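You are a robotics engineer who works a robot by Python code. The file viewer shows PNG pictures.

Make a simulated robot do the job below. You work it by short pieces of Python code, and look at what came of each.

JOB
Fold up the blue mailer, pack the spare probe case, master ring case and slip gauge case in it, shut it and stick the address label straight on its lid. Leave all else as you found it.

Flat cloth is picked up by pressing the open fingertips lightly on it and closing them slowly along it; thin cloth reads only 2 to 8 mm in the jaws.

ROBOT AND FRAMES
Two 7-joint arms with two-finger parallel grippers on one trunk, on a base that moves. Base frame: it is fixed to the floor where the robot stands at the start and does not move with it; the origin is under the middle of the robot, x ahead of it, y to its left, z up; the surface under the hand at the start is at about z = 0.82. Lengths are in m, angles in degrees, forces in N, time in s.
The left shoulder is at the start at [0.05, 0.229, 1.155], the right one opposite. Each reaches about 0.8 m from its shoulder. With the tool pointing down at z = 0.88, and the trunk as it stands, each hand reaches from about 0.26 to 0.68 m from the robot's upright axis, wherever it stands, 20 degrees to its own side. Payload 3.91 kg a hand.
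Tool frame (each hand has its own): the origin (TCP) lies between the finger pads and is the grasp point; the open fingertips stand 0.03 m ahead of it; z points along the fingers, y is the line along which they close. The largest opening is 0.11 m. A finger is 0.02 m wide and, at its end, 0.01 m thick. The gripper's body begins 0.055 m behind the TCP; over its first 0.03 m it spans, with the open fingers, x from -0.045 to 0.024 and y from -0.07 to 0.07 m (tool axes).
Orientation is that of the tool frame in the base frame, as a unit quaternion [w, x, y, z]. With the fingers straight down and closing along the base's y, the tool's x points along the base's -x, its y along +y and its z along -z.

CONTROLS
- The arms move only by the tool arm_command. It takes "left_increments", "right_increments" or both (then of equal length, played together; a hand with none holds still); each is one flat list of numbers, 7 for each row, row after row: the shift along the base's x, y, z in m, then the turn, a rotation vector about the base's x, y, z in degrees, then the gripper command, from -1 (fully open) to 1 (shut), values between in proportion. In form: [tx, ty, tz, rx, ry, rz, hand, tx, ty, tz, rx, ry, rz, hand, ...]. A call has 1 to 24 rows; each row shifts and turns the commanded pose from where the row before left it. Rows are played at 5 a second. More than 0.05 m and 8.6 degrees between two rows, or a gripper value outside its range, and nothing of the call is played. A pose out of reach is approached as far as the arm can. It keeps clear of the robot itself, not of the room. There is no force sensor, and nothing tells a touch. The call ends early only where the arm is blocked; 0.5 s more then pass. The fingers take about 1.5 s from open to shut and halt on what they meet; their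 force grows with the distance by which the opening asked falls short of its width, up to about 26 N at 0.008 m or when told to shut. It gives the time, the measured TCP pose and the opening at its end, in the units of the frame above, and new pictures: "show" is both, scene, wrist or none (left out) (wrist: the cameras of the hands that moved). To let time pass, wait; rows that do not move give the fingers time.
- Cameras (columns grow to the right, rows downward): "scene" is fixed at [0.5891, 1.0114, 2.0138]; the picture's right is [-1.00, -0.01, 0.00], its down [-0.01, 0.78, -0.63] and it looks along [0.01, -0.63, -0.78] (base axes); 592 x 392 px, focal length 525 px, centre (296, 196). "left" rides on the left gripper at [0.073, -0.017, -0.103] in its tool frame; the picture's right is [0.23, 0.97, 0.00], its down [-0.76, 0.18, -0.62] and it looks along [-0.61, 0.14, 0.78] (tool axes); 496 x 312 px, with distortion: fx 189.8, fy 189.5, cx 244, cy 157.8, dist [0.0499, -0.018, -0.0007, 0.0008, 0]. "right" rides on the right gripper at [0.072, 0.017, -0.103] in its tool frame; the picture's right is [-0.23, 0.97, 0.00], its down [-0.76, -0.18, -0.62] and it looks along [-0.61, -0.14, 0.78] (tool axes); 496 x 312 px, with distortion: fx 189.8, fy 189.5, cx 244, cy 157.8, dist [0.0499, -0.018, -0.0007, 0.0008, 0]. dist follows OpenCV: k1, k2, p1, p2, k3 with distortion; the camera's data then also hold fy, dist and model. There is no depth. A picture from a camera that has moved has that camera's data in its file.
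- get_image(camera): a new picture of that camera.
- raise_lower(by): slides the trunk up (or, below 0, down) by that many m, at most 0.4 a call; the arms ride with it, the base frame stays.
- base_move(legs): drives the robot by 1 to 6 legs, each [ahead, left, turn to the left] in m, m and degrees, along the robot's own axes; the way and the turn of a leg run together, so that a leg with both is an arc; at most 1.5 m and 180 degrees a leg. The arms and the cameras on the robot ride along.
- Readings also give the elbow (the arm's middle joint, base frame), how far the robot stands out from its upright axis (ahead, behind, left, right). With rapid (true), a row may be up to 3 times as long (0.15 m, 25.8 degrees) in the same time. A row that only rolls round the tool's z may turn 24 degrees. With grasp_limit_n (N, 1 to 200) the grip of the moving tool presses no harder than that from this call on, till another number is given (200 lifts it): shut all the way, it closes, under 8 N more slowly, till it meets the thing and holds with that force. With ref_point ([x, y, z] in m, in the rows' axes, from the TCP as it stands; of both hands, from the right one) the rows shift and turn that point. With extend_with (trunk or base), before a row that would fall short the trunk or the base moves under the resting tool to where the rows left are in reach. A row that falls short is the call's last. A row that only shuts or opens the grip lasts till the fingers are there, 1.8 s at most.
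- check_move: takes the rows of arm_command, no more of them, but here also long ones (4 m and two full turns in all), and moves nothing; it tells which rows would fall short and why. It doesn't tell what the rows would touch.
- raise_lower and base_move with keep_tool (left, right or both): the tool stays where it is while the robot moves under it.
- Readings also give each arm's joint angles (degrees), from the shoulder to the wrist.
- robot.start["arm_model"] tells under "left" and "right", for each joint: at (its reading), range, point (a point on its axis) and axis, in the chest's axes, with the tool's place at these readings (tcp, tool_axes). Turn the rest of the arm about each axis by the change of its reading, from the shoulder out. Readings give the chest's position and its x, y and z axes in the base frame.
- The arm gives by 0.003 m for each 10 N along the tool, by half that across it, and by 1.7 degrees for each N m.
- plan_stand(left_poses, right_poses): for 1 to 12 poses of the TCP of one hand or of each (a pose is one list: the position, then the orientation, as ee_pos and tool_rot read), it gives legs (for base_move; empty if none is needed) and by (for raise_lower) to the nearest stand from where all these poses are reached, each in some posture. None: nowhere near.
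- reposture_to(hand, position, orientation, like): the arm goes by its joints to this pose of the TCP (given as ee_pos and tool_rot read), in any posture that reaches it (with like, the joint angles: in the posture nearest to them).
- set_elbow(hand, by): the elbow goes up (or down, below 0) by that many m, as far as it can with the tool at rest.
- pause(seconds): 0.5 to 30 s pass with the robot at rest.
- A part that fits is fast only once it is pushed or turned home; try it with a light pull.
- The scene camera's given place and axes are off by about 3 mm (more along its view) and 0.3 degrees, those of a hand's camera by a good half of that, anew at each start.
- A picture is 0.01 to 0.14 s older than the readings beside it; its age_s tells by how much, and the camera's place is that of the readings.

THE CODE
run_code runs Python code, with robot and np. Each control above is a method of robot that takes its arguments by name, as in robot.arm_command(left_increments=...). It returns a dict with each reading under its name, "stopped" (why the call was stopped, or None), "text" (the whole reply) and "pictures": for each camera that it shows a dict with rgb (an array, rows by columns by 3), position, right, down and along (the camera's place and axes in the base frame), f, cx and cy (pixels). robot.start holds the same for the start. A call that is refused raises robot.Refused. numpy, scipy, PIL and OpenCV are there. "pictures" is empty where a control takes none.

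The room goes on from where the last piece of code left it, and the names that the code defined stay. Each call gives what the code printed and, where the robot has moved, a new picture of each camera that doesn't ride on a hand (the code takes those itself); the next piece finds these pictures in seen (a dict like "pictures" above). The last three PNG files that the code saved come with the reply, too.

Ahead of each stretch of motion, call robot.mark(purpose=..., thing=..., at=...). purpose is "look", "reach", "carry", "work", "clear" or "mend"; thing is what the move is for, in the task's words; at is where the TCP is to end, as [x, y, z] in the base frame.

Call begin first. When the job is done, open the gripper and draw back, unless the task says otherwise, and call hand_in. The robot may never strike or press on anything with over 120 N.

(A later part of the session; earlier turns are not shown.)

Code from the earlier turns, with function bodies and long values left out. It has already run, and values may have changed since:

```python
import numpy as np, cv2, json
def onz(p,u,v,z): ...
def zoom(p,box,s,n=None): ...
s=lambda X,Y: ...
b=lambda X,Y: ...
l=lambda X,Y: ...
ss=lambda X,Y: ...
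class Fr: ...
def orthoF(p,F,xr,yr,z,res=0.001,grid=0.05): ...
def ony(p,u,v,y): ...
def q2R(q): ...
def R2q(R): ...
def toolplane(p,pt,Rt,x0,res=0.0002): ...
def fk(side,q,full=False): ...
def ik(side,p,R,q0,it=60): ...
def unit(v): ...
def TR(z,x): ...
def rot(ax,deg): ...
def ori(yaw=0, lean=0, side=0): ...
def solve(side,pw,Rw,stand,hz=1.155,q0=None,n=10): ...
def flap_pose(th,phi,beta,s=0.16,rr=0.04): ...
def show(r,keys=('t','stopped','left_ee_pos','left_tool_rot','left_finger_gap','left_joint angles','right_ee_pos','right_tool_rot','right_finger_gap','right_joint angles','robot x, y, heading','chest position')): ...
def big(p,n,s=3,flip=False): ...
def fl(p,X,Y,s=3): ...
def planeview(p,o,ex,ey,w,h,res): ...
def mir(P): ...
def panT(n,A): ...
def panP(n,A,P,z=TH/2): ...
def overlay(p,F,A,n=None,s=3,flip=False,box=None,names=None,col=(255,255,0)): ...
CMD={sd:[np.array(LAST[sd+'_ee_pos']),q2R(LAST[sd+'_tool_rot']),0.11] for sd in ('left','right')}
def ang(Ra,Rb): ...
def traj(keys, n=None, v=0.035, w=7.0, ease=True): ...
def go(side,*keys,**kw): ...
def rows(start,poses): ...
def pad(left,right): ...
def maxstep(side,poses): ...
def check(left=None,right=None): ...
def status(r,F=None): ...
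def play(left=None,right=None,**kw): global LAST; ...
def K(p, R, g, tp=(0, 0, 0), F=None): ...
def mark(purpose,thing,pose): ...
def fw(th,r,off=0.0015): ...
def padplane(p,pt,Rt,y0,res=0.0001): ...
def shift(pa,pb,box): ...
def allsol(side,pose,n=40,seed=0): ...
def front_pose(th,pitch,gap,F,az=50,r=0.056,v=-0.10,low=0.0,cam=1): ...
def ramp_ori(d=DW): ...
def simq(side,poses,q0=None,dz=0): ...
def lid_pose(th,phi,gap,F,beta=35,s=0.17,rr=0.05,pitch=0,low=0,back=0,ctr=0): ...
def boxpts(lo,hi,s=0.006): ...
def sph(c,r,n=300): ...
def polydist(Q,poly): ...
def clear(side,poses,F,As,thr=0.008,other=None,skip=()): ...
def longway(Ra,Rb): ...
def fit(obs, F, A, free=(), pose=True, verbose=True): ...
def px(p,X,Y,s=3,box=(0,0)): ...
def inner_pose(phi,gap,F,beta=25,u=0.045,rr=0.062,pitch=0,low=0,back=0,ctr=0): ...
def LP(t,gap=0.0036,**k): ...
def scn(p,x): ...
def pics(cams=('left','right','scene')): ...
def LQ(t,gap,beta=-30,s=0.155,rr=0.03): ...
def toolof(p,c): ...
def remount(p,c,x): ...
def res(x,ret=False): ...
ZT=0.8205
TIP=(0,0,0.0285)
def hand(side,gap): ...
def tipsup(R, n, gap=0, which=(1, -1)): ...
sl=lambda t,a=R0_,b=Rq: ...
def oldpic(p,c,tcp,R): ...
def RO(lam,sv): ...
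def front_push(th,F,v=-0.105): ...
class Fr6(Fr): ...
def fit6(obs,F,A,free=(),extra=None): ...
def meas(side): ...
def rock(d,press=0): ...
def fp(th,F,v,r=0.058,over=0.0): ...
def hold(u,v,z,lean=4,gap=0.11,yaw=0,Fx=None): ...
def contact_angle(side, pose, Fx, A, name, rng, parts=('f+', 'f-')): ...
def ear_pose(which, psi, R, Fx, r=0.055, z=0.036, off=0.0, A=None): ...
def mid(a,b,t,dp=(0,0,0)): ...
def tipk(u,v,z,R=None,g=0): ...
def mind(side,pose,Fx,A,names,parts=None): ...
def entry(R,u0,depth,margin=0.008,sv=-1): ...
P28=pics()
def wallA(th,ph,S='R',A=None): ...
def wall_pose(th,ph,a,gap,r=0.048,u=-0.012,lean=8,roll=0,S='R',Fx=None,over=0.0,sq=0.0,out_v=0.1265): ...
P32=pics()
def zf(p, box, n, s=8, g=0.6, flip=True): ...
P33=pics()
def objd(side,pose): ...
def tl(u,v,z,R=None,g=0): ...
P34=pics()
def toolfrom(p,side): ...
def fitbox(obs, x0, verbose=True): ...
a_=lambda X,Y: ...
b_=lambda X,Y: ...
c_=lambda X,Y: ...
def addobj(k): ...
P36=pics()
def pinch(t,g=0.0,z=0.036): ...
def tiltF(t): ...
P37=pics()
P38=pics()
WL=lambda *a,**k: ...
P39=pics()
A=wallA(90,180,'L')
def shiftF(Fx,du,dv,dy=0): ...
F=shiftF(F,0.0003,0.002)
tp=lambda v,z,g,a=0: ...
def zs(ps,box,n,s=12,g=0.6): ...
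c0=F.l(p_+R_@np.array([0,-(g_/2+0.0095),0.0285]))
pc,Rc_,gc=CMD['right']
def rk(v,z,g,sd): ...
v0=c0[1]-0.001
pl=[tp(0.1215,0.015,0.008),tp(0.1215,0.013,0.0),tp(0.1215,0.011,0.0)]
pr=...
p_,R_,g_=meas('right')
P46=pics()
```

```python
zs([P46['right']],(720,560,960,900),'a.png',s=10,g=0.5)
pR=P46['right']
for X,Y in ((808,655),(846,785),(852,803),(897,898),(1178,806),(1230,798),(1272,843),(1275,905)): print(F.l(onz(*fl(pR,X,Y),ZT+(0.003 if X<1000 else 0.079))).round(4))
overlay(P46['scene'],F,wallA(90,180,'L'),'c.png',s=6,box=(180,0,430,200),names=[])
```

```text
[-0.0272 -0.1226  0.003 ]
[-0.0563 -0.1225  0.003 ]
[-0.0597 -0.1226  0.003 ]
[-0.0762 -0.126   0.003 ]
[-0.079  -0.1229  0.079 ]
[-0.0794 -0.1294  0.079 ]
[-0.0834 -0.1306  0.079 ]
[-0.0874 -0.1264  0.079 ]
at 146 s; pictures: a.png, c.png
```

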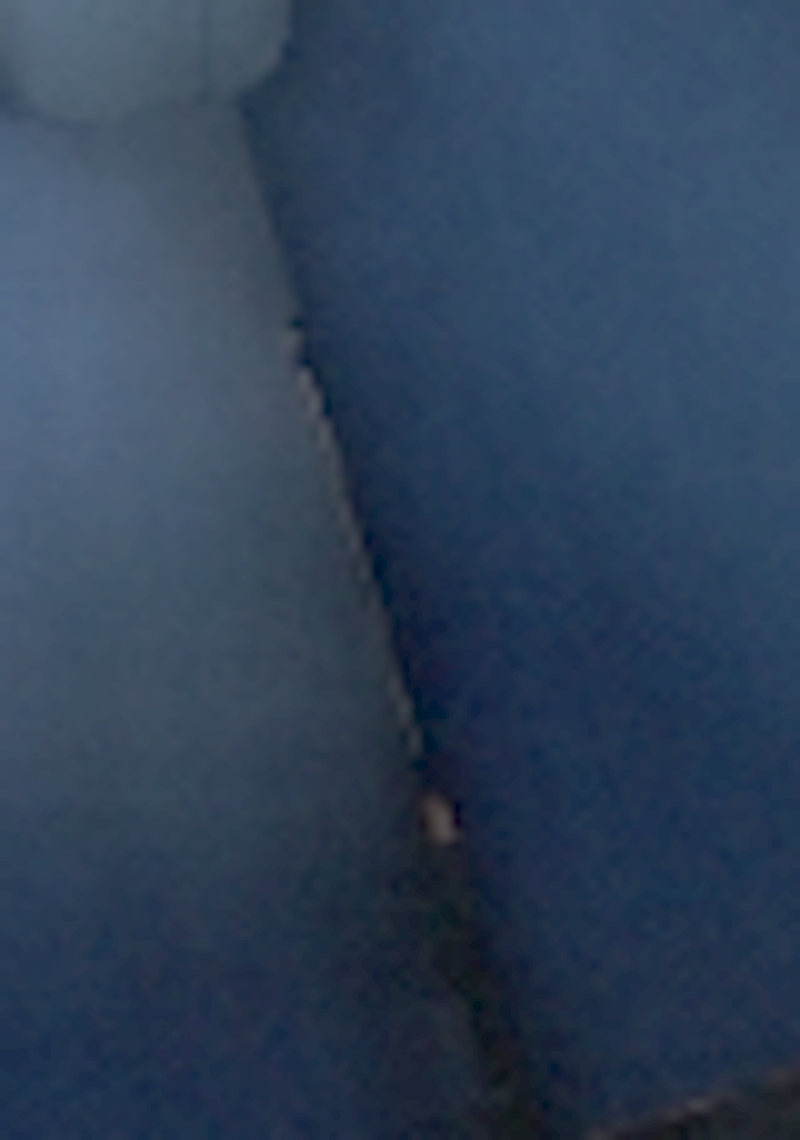

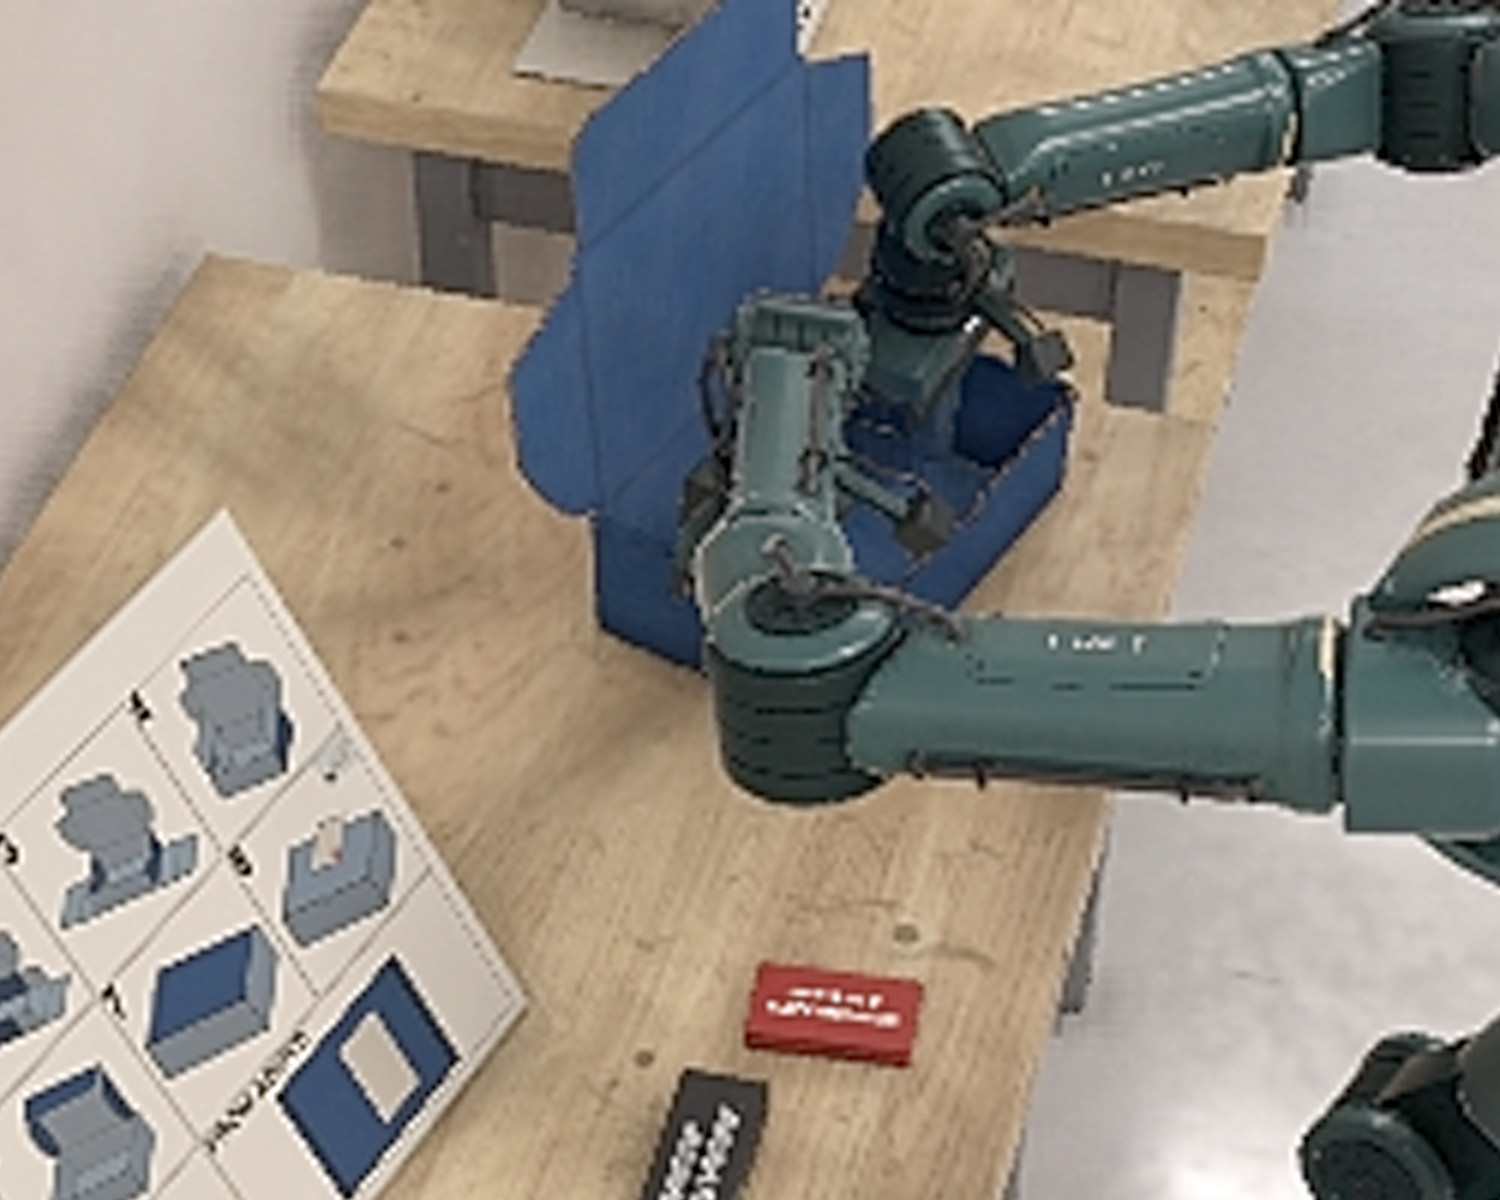

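```python
pr=[rk(-0.1245,0.014,0.0,-14),rk(-0.127,0.0125,0.0,-14),rk(-0.127,0.0095,0.0,-14),rk(-0.127,0.0085,0.0,-14)]
mark('work','blue mailer right inner wall',pr[-1])
r=play(None,pr)
p_,R_,g_=meas('right'); print(F.l(p_+R_@np.array([0,-(g_/2+0.0095),0.0285])))
P47=pics()
zs([P46['right'],P47['right']],(720,560,960,900),'a.png',s=9,g=0.5);overlay(P47['right'],F,A,'b.png',flip=True,names=[])
```

```text
left M [-0.0405  0.0389  0.0429] meas-cmd mm [ 0.2 -2.5  3.7] fk-cmd [ 0.6 -3.2 12. ] rot [-0.2 -0.2  0. ] gap 0.0091 q [80.4, 20.7, -94.2, 82.1, 74.9, -77.4, 62.7]
right M [-0.0441 -0.188   0.0384] meas-cmd mm [-1.1  3.4  4.6] fk-cmd [-0.3  3.  12.8] rot [ 1.  -0.1  0.5] gap 0.0 q [68.3, 25.2, -76.3, 79.8, -121.0, 98.2, -128.7]
t 146.7 chest [0.0919, -0.108, 1.1513] stopped None
[-0.00316975 -0.12321204  0.01282625]
at 147 s; pictures: scene, a.png, b.png
```

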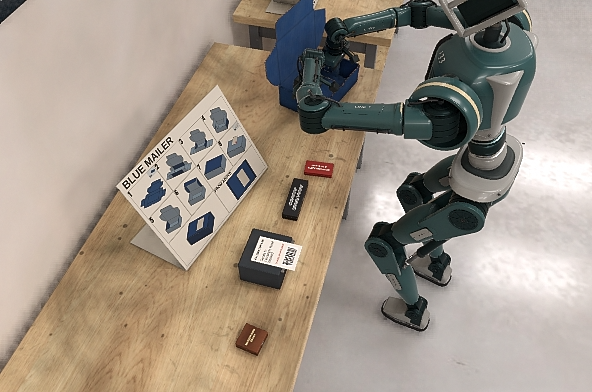

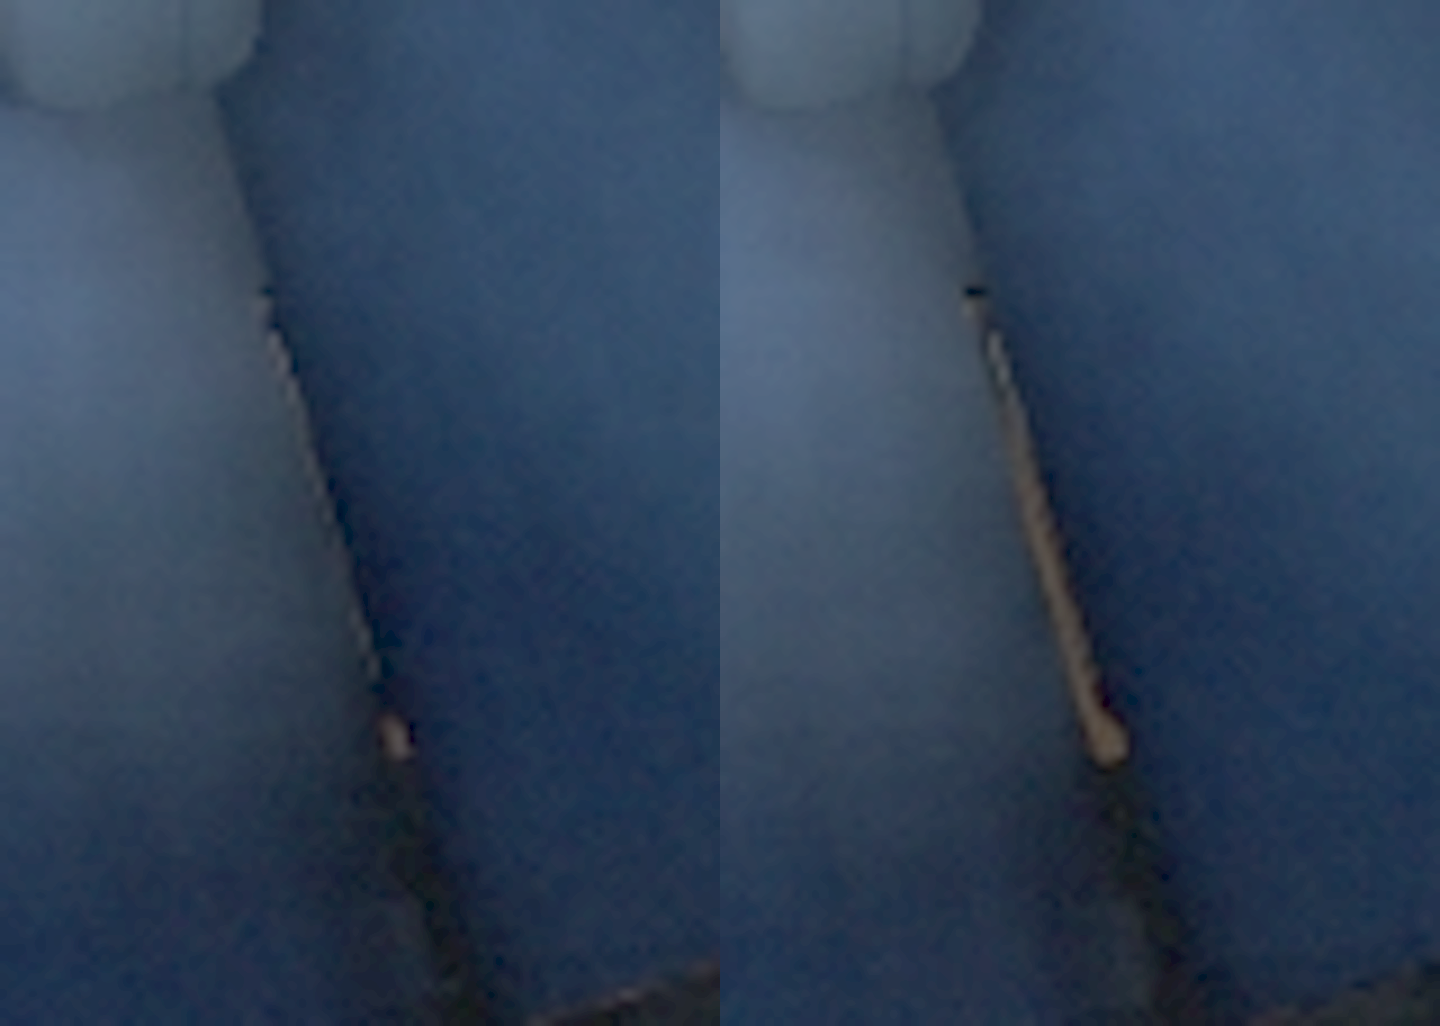

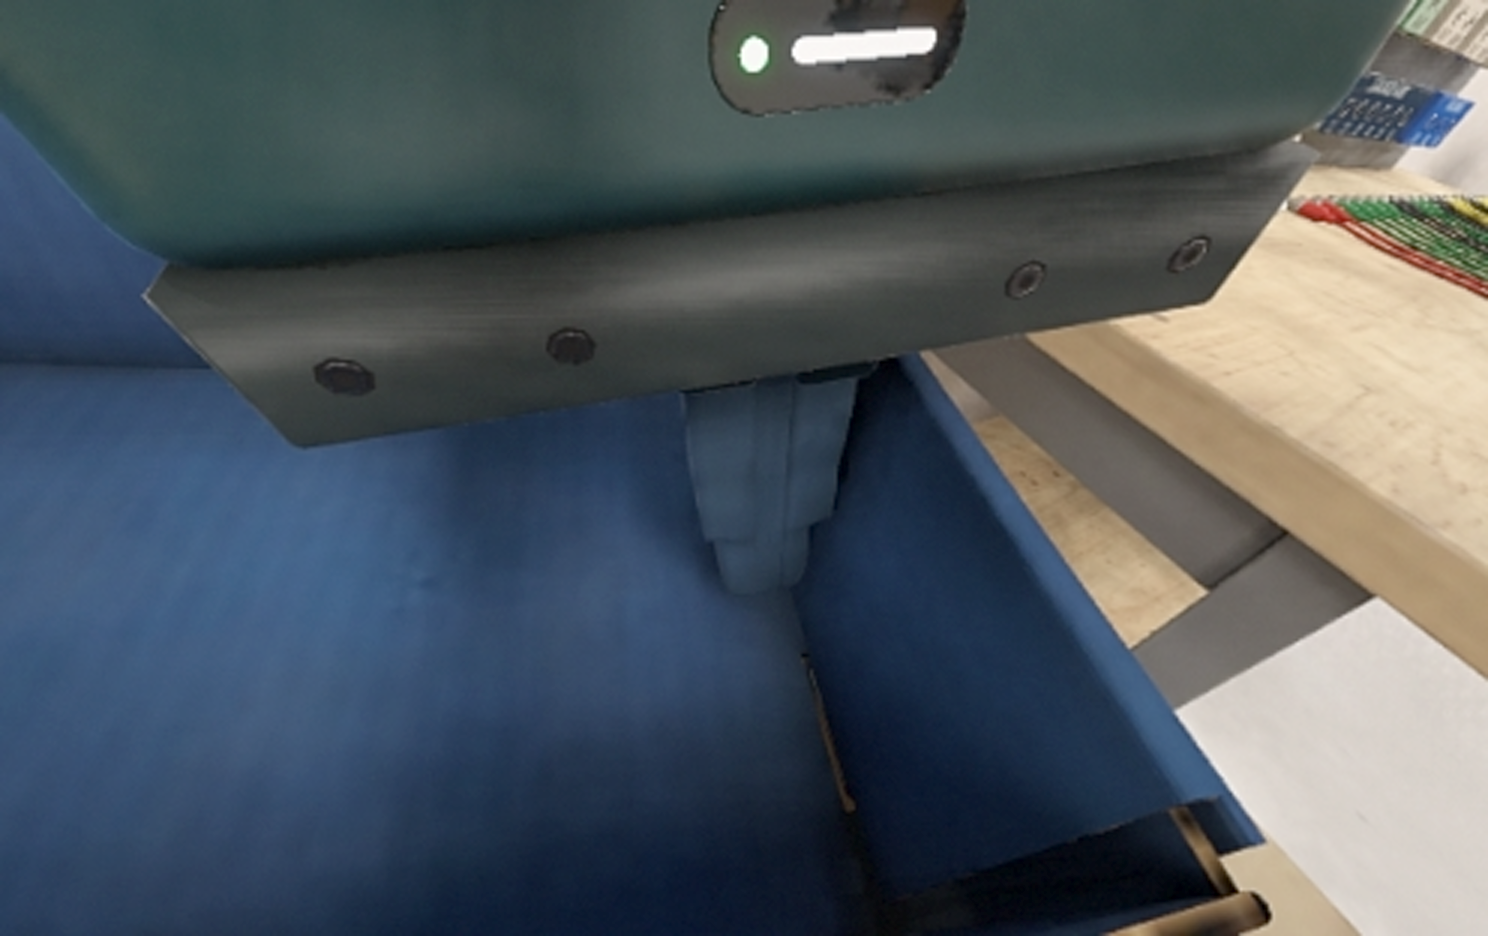

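```python
F=shiftF(F,0.0,-0.0012)
def top(sv,v,z,g=0.0,sd=4): return K([-0.003,sv*v,z],ori(0,3,sv*sd),g,TIP,F)
c=tuple(CMD['right'])
pr=go('right',rk(-0.118,0.013,0,-14),rk(-0.108,0.025,0,-12),top(-1,0.094,0.07,sd=6),top(-1,0.10,0.092),top(-1,0.112,0.092),top(-1,0.112,0.08),n=14,v=0.02)
c=tuple(CMD['left'])
pl=[c,c]+traj([c,tp(0.1225,0.015,0.012),tp(0.1225,0.03,0.024),K([-0.008,0.1215,0.075],ori(0,5,1),0.026,TIP,F),top(1,0.119,0.094,0.016,3),top(1,0.113,0.094,0.0),top(1,0.112,0.08)],n=12,v=0.02)
ABL=wallA(90,180,'L')
clear('left',pl[4:-1],F,ABL,thr=0.005); clear('right',pr[3:-1],F,ABL,thr=0.005)
print(np.round([np.r_[F.l(k[0]+k[1]@np.array(TIP)),k[2]] for k in pl],3).tolist())
check(pl,pr)
```

```text
left clear
   right clear
[[-0.012, 0.123, 0.011, 0.0], [-0.012, 0.123, 0.011, 0.0], [-0.012, 0.123, 0.012, 0.005], [-0.012, 0.122, 0.018, 0.015], [-0.012, 0.123, 0.031, 0.024], [-0.012, 0.123, 0.042, 0.025], [-0.011, 0.122, 0.054, 0.025], [-0.009, 0.122, 0.066, 0.026], [-0.007, 0.121, 0.078, 0.025], [-0.004, 0.12, 0.092, 0.019], [-0.003, 0.116, 0.094, 0.009], [-0.003, 0.113, 0.093, 0.0], [-0.003, 0.112, 0.085, 0.0], [-0.003, 0.112, 0.08, 0.0]]
14 rows {'left': (np.float64(0.0143), np.float64(1.67)), 'right': (np.float64(0.0114), np.float64(1.26))}
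every row is in reach
at 147 s; pictures: scene
```

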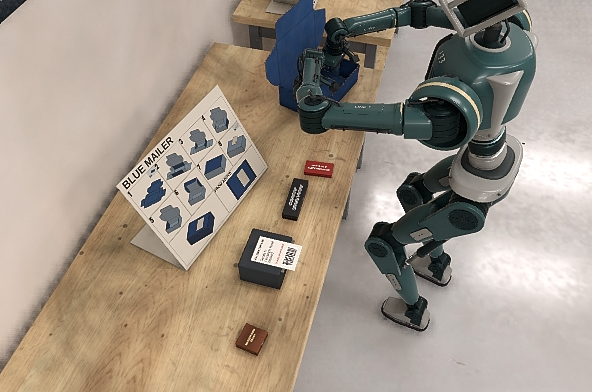

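```python
pr=go('right',rk(-0.118,0.013,0,-14),rk(-0.108,0.025,0,-12),top(-1,0.094,0.07,sd=6),top(-1,0.10,0.092),top(-1,0.112,0.092),top(-1,0.112,0.086),n=14,v=0.02)
pl=[c,tp(0.1225,0.013,0.008),tp(0.1225,0.015,0.02),tp(0.1225,0.016,0.025)]+traj([tp(0.1225,0.016,0.025),K([-0.008,0.1215,0.075],ori(0,5,1),0.026,TIP,F),top(1,0.119,0.094,0.016,3),top(1,0.113,0.094,0.0),top(1,0.112,0.086)],n=10,v=0.02)
mark('reach','blue mailer side wall tops',pl[-1])
r=play(pl,pr)
P48=pics()
overlay(P48['left'],F,ABL,'a.png',flip=True,names=['tL','base','front']);overlay(P48['right'],F,ABL,'b.png',flip=True,names=['tR','base','front'])
```

```text
left M [-0.0289  0.0284  0.1144] meas-cmd mm [1.2 0.4 0. ] fk-cmd [0.2 1.2 7.4] rot [ 0.2  0.  -0. ] gap 0.0 q [87.8, 15.2, -91.6, 74.3, 83.8, -89.2, 58.3]
right M [-0.0441 -0.1918  0.114 ] meas-cmd mm [-0.6 -0.2 -0.4] fk-cmd [-0.9 -0.6  7. ] rot [0.3 0.3 0.2] gap 0.0 q [71.6, 29.5, -67.1, 84.4, -112.2, 102.5, -130.5]
t 150.6 chest [0.0919, -0.1115, 1.1511] stopped None
at 151 s; pictures: scene, a.png, b.png
```

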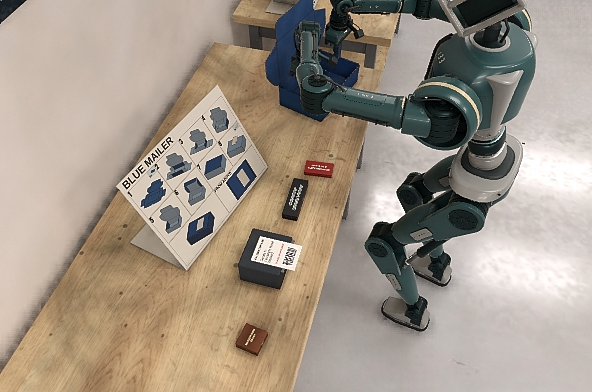

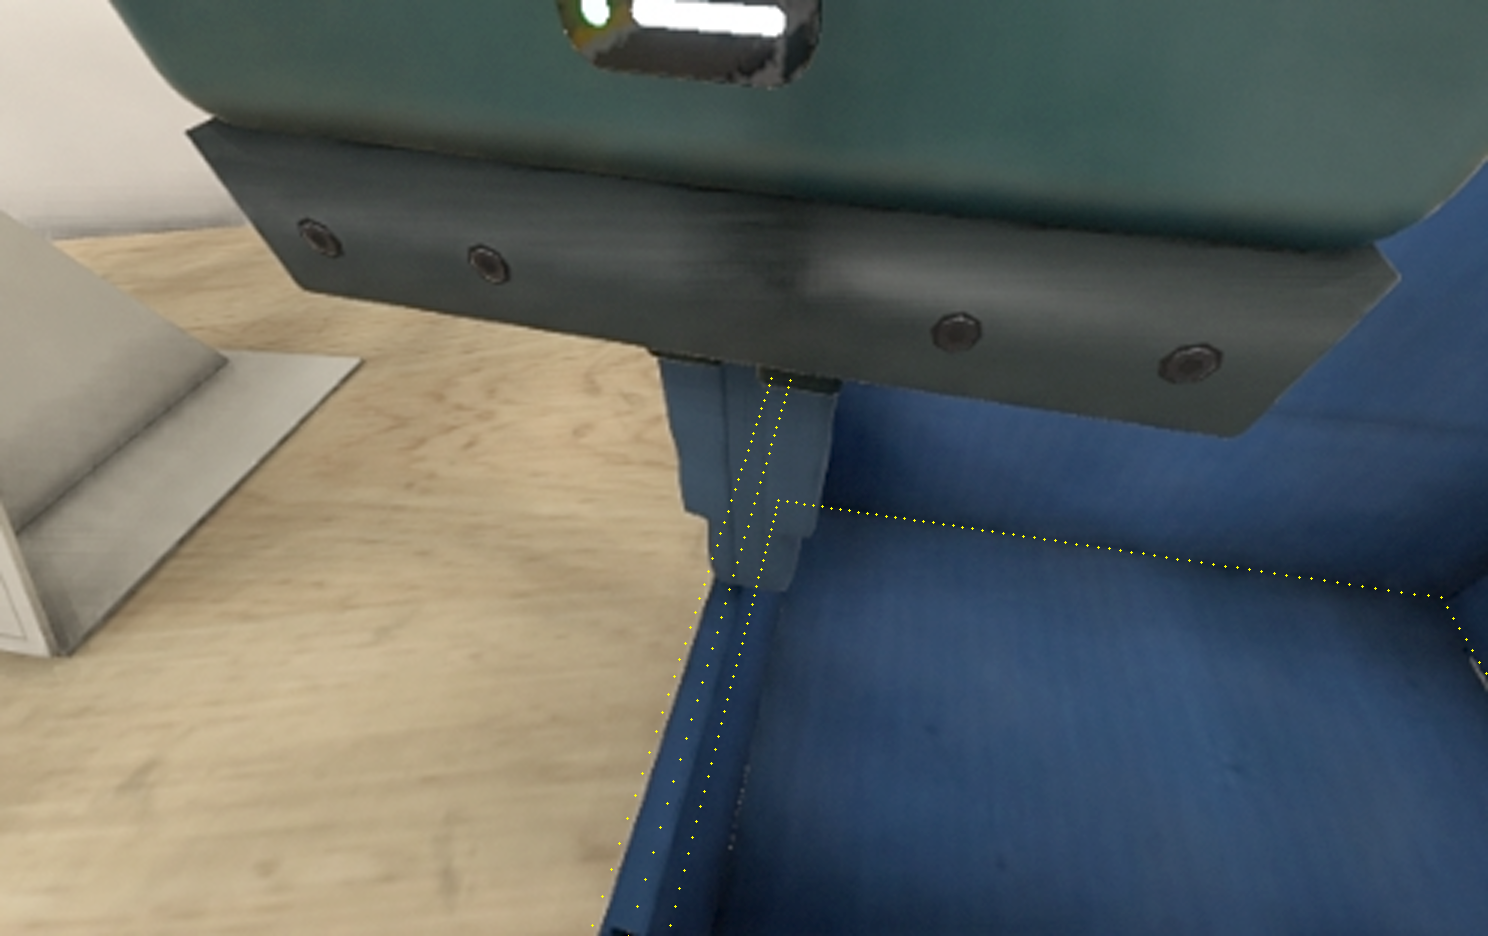

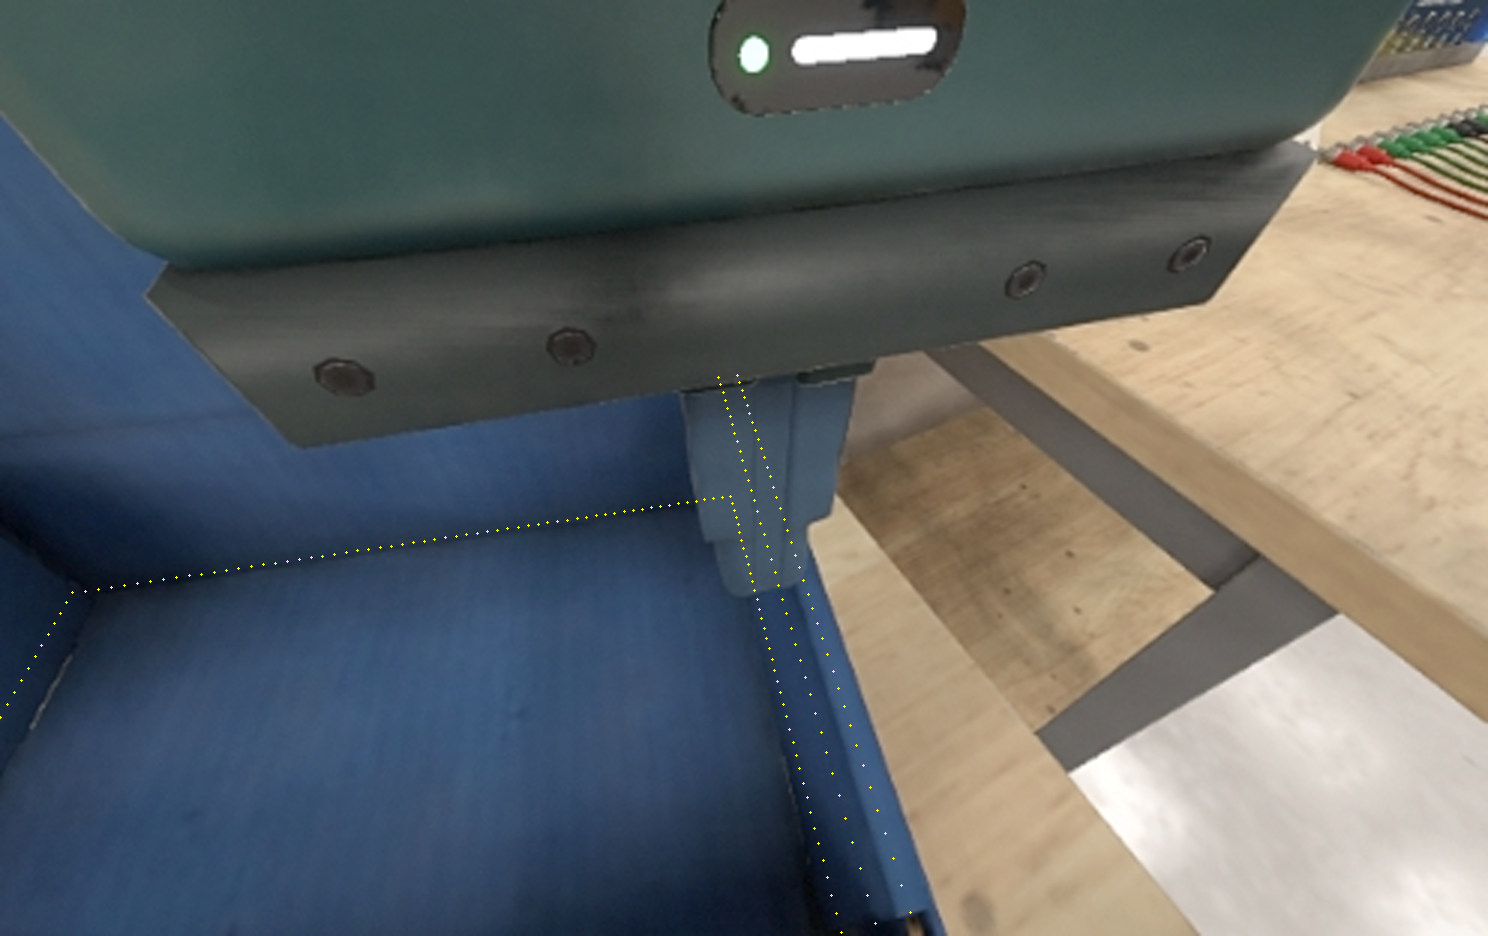

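```python
eR=[F.l(onz(*fl(P48['right'],X,Y),ZT+0.0795)).round(4) for X,Y in ((812,640),(897,915),(835,630),(940,925))]
eL=[F.l(onz(*fl(P48['left'],X,Y),ZT+0.0795)).round(4) for X,Y in ((728,640),(648,920),(696,630),(602,925))]
print(eR,eL)
tR_=F.l(onz(*fl(P48['right'],762,592),meas('right')[0][2]-0.0285)); tL_=F.l(onz(*fl(P48['left'],752,588),meas('left')[0][2]-0.0285)); print('tips by camera',tR_,tL_)
```

```text
[array([-0.0258, -0.1216,  0.0795]), array([-0.0788, -0.1216,  0.0795]), array([-0.0245, -0.128 ,  0.0795]), array([-0.0817, -0.1287,  0.0795])] [array([-0.0232,  0.1143,  0.0795]), array([-0.0762,  0.1148,  0.0795]), array([-0.0223,  0.1227,  0.0795]), array([-0.0786,  0.1226,  0.0795])]
tips by camera [-0.01393749 -0.11139986  0.0855    ] [-0.01190852  0.11055755  0.0859    ]
at 151 s; pictures: none, as the robot has not moved
```

```python
zz=(0.084,0.080,0.075,0.070,0.067,0.067,0.067)
pr=[top(-1,0.1155,0.0855)]+[top(-1,0.1182,z) for z in zz]
pl=[top(1,0.1115,0.0855)]+[top(1,0.111,z) for z in zz]
mark('work','blue mailer side wall tops',pl[-1])
r=play(pl,pr)
for s_ in('left','right'): p_,R_,g_=meas(s_); print(F.l(p_+R_@np.array(TIP)))
P49=pics()
zs([P48['right'],P49['right']],(0,600,150,780),'a.png',s=14,g=0.5);zs([P48['left'],P49['left']],(1368,580,1488,760),'b.png',s=14,g=0.5);overlay(P49['right'],F,A,'c.png',flip=True,names=[])
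```

```text
left M [-0.0301  0.0262  0.1049] meas-cmd mm [ 0.  -0.8  9.5] fk-cmd [ 1.6 -0.4 18. ] rot [ 0.1 -0.5 -0.2] gap 0.0 q [86.7, 14.8, -91.8, 73.9, 82.7, -88.2, 58.4]
right M [-0.0442 -0.1988  0.1055] meas-cmd mm [-0.3 -1.  10.1] fk-cmd [ 1.2  0.2 18. ] rot [ 0.3 -0.3  0.3] gap 0.0 q [70.7, 30.3, -67.5, 84.4, -112.8, 101.0, -131.2]
t 152.3 chest [0.089, -0.109, 1.1511] stopped None
[-0.00266556  0.11025082  0.07652523]
[-0.00305758 -0.11904104  0.07710719]
at 152 s; pictures: scene, a.png, b.png, c.png
```

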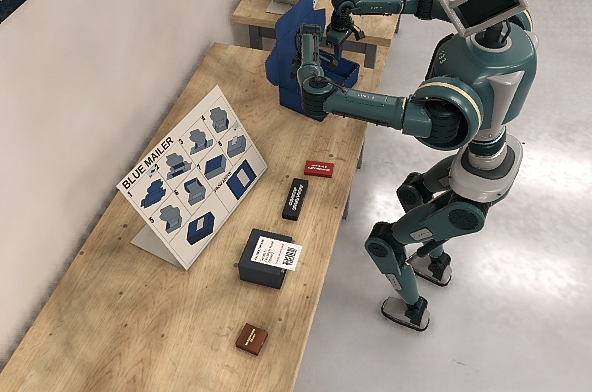

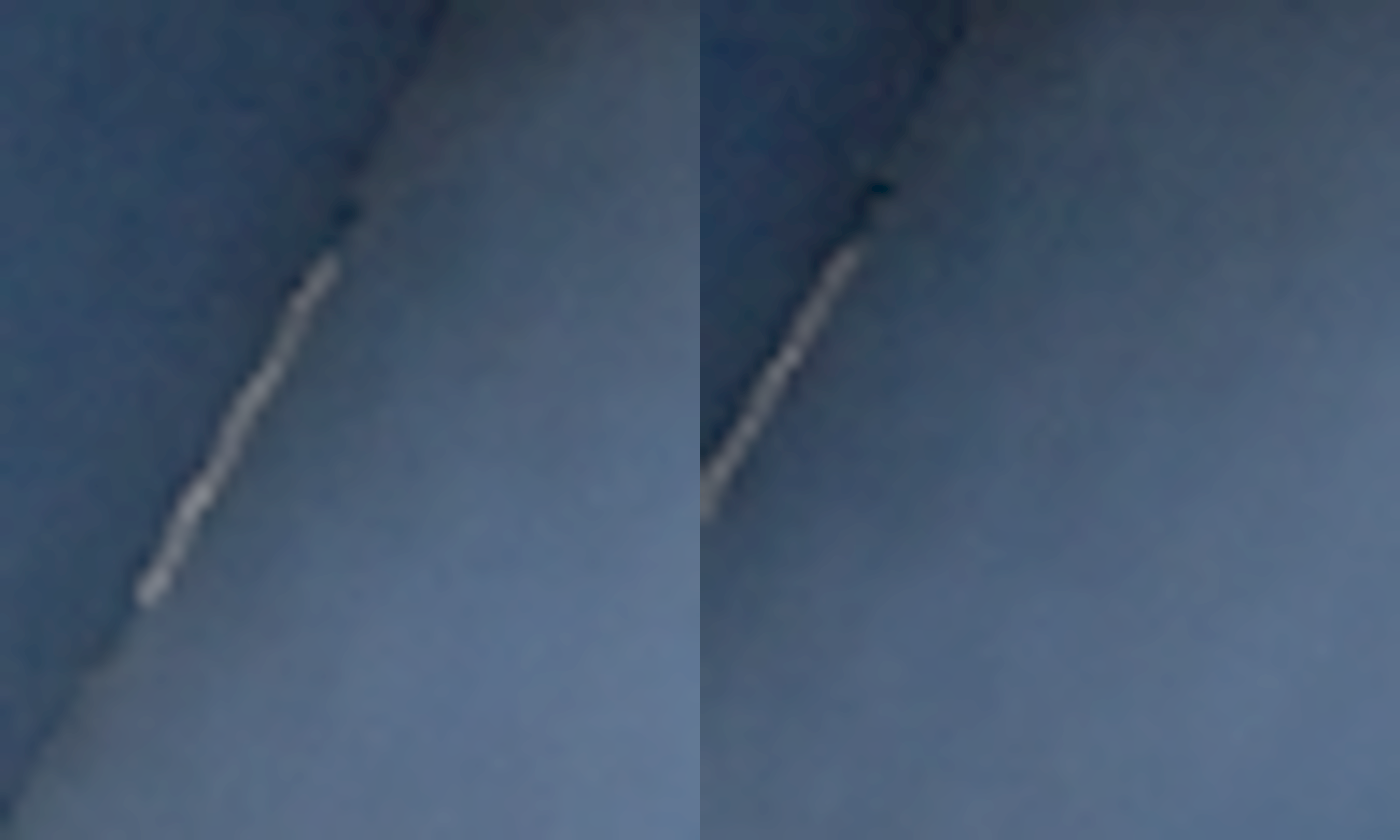

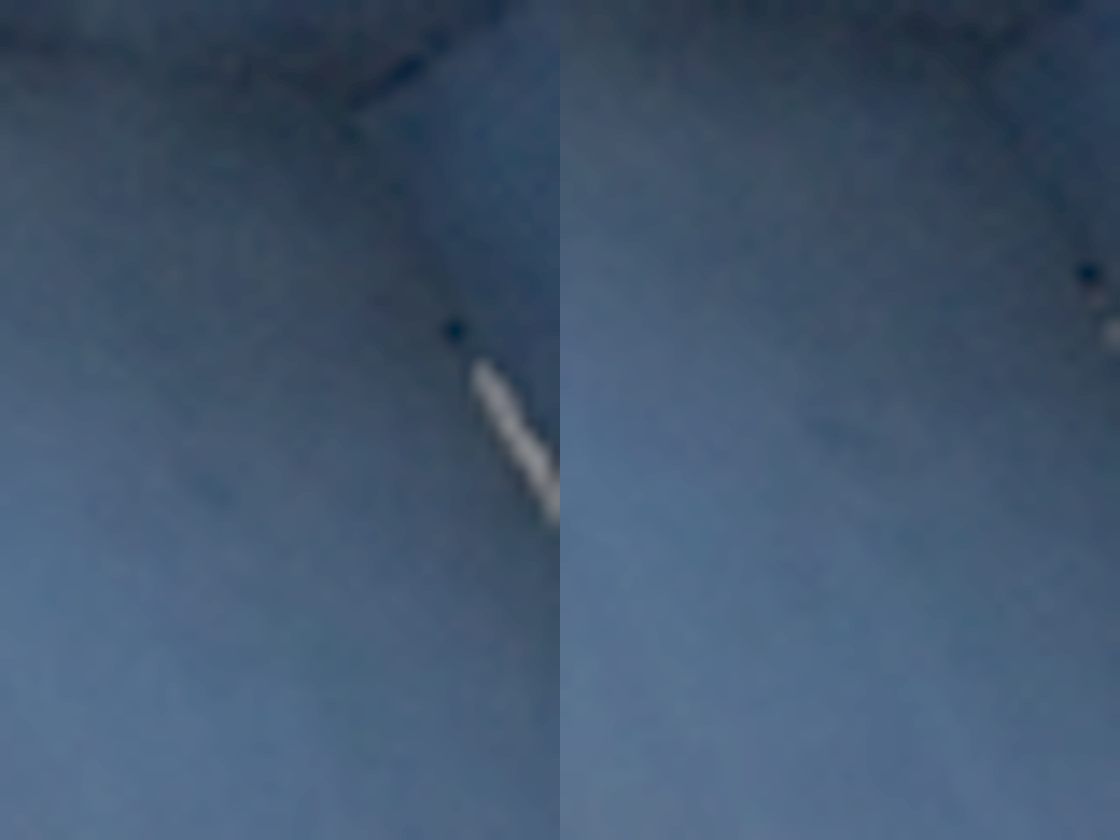

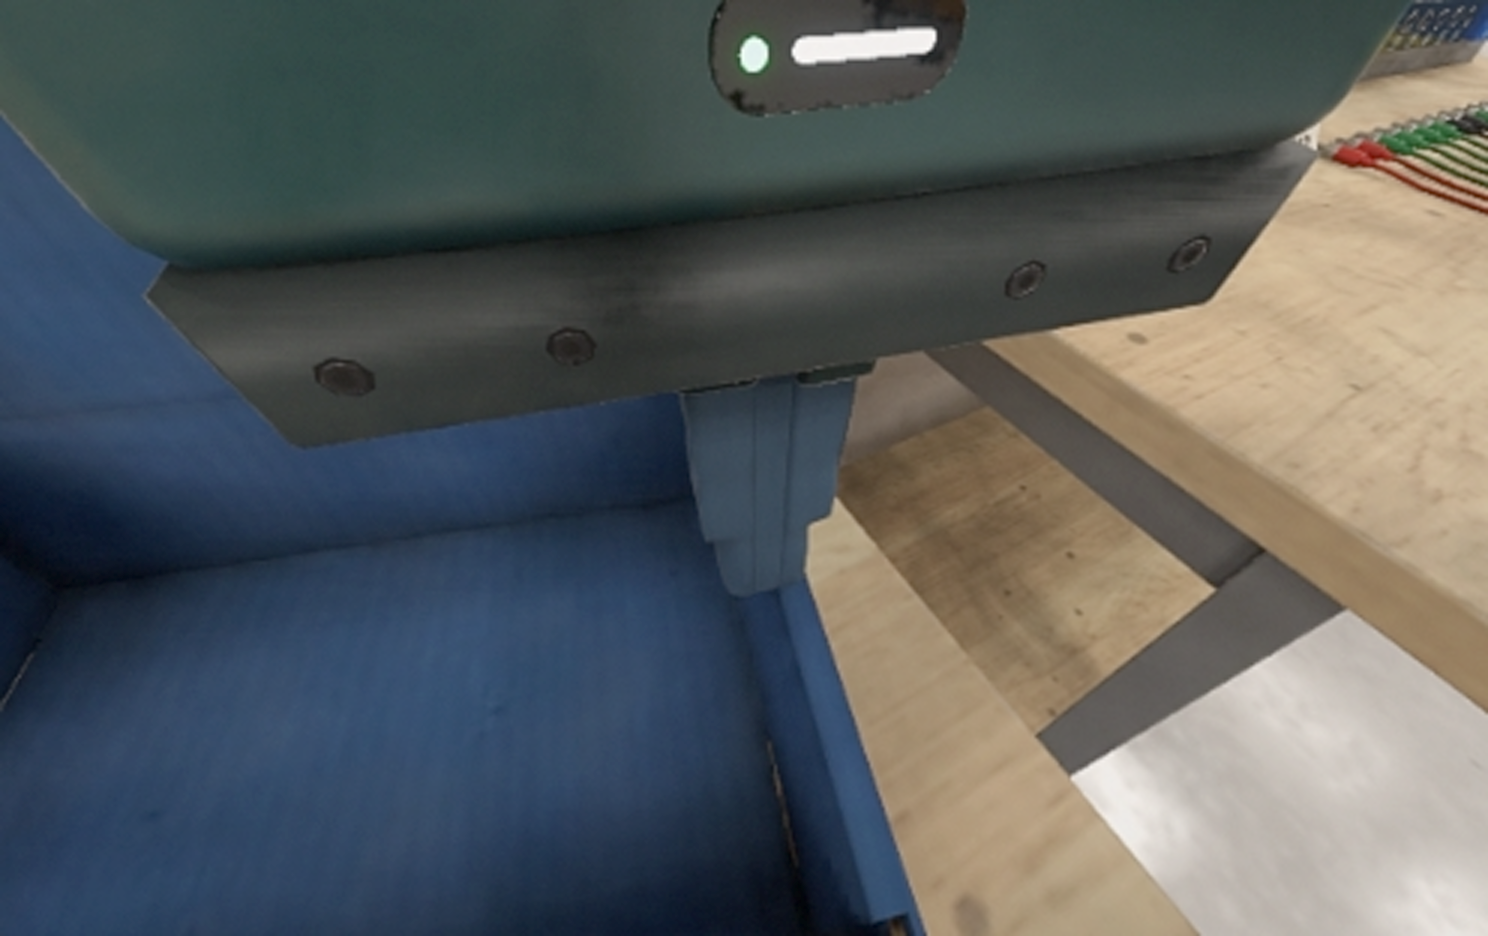

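```python
F=shiftF(F,0.0,-0.002)
AB=wallA(90,180,'L'); AB.update(back=88,front=87)
overlay(P49['scene'],F,AB,'c.png',s=8,box=(245,0,375,130),names=['lid','tuck','fL','fR','back','front','sL'])
overlay(P49['left'],F,AB,'a.png',flip=True,names=['lid','back','base','tL'])
overlay(P49['right'],F,AB,'b.png',flip=True,names=['lid','back','base','tR'])
```

```text
at 152 s; pictures: c.png, a.png, b.png
```

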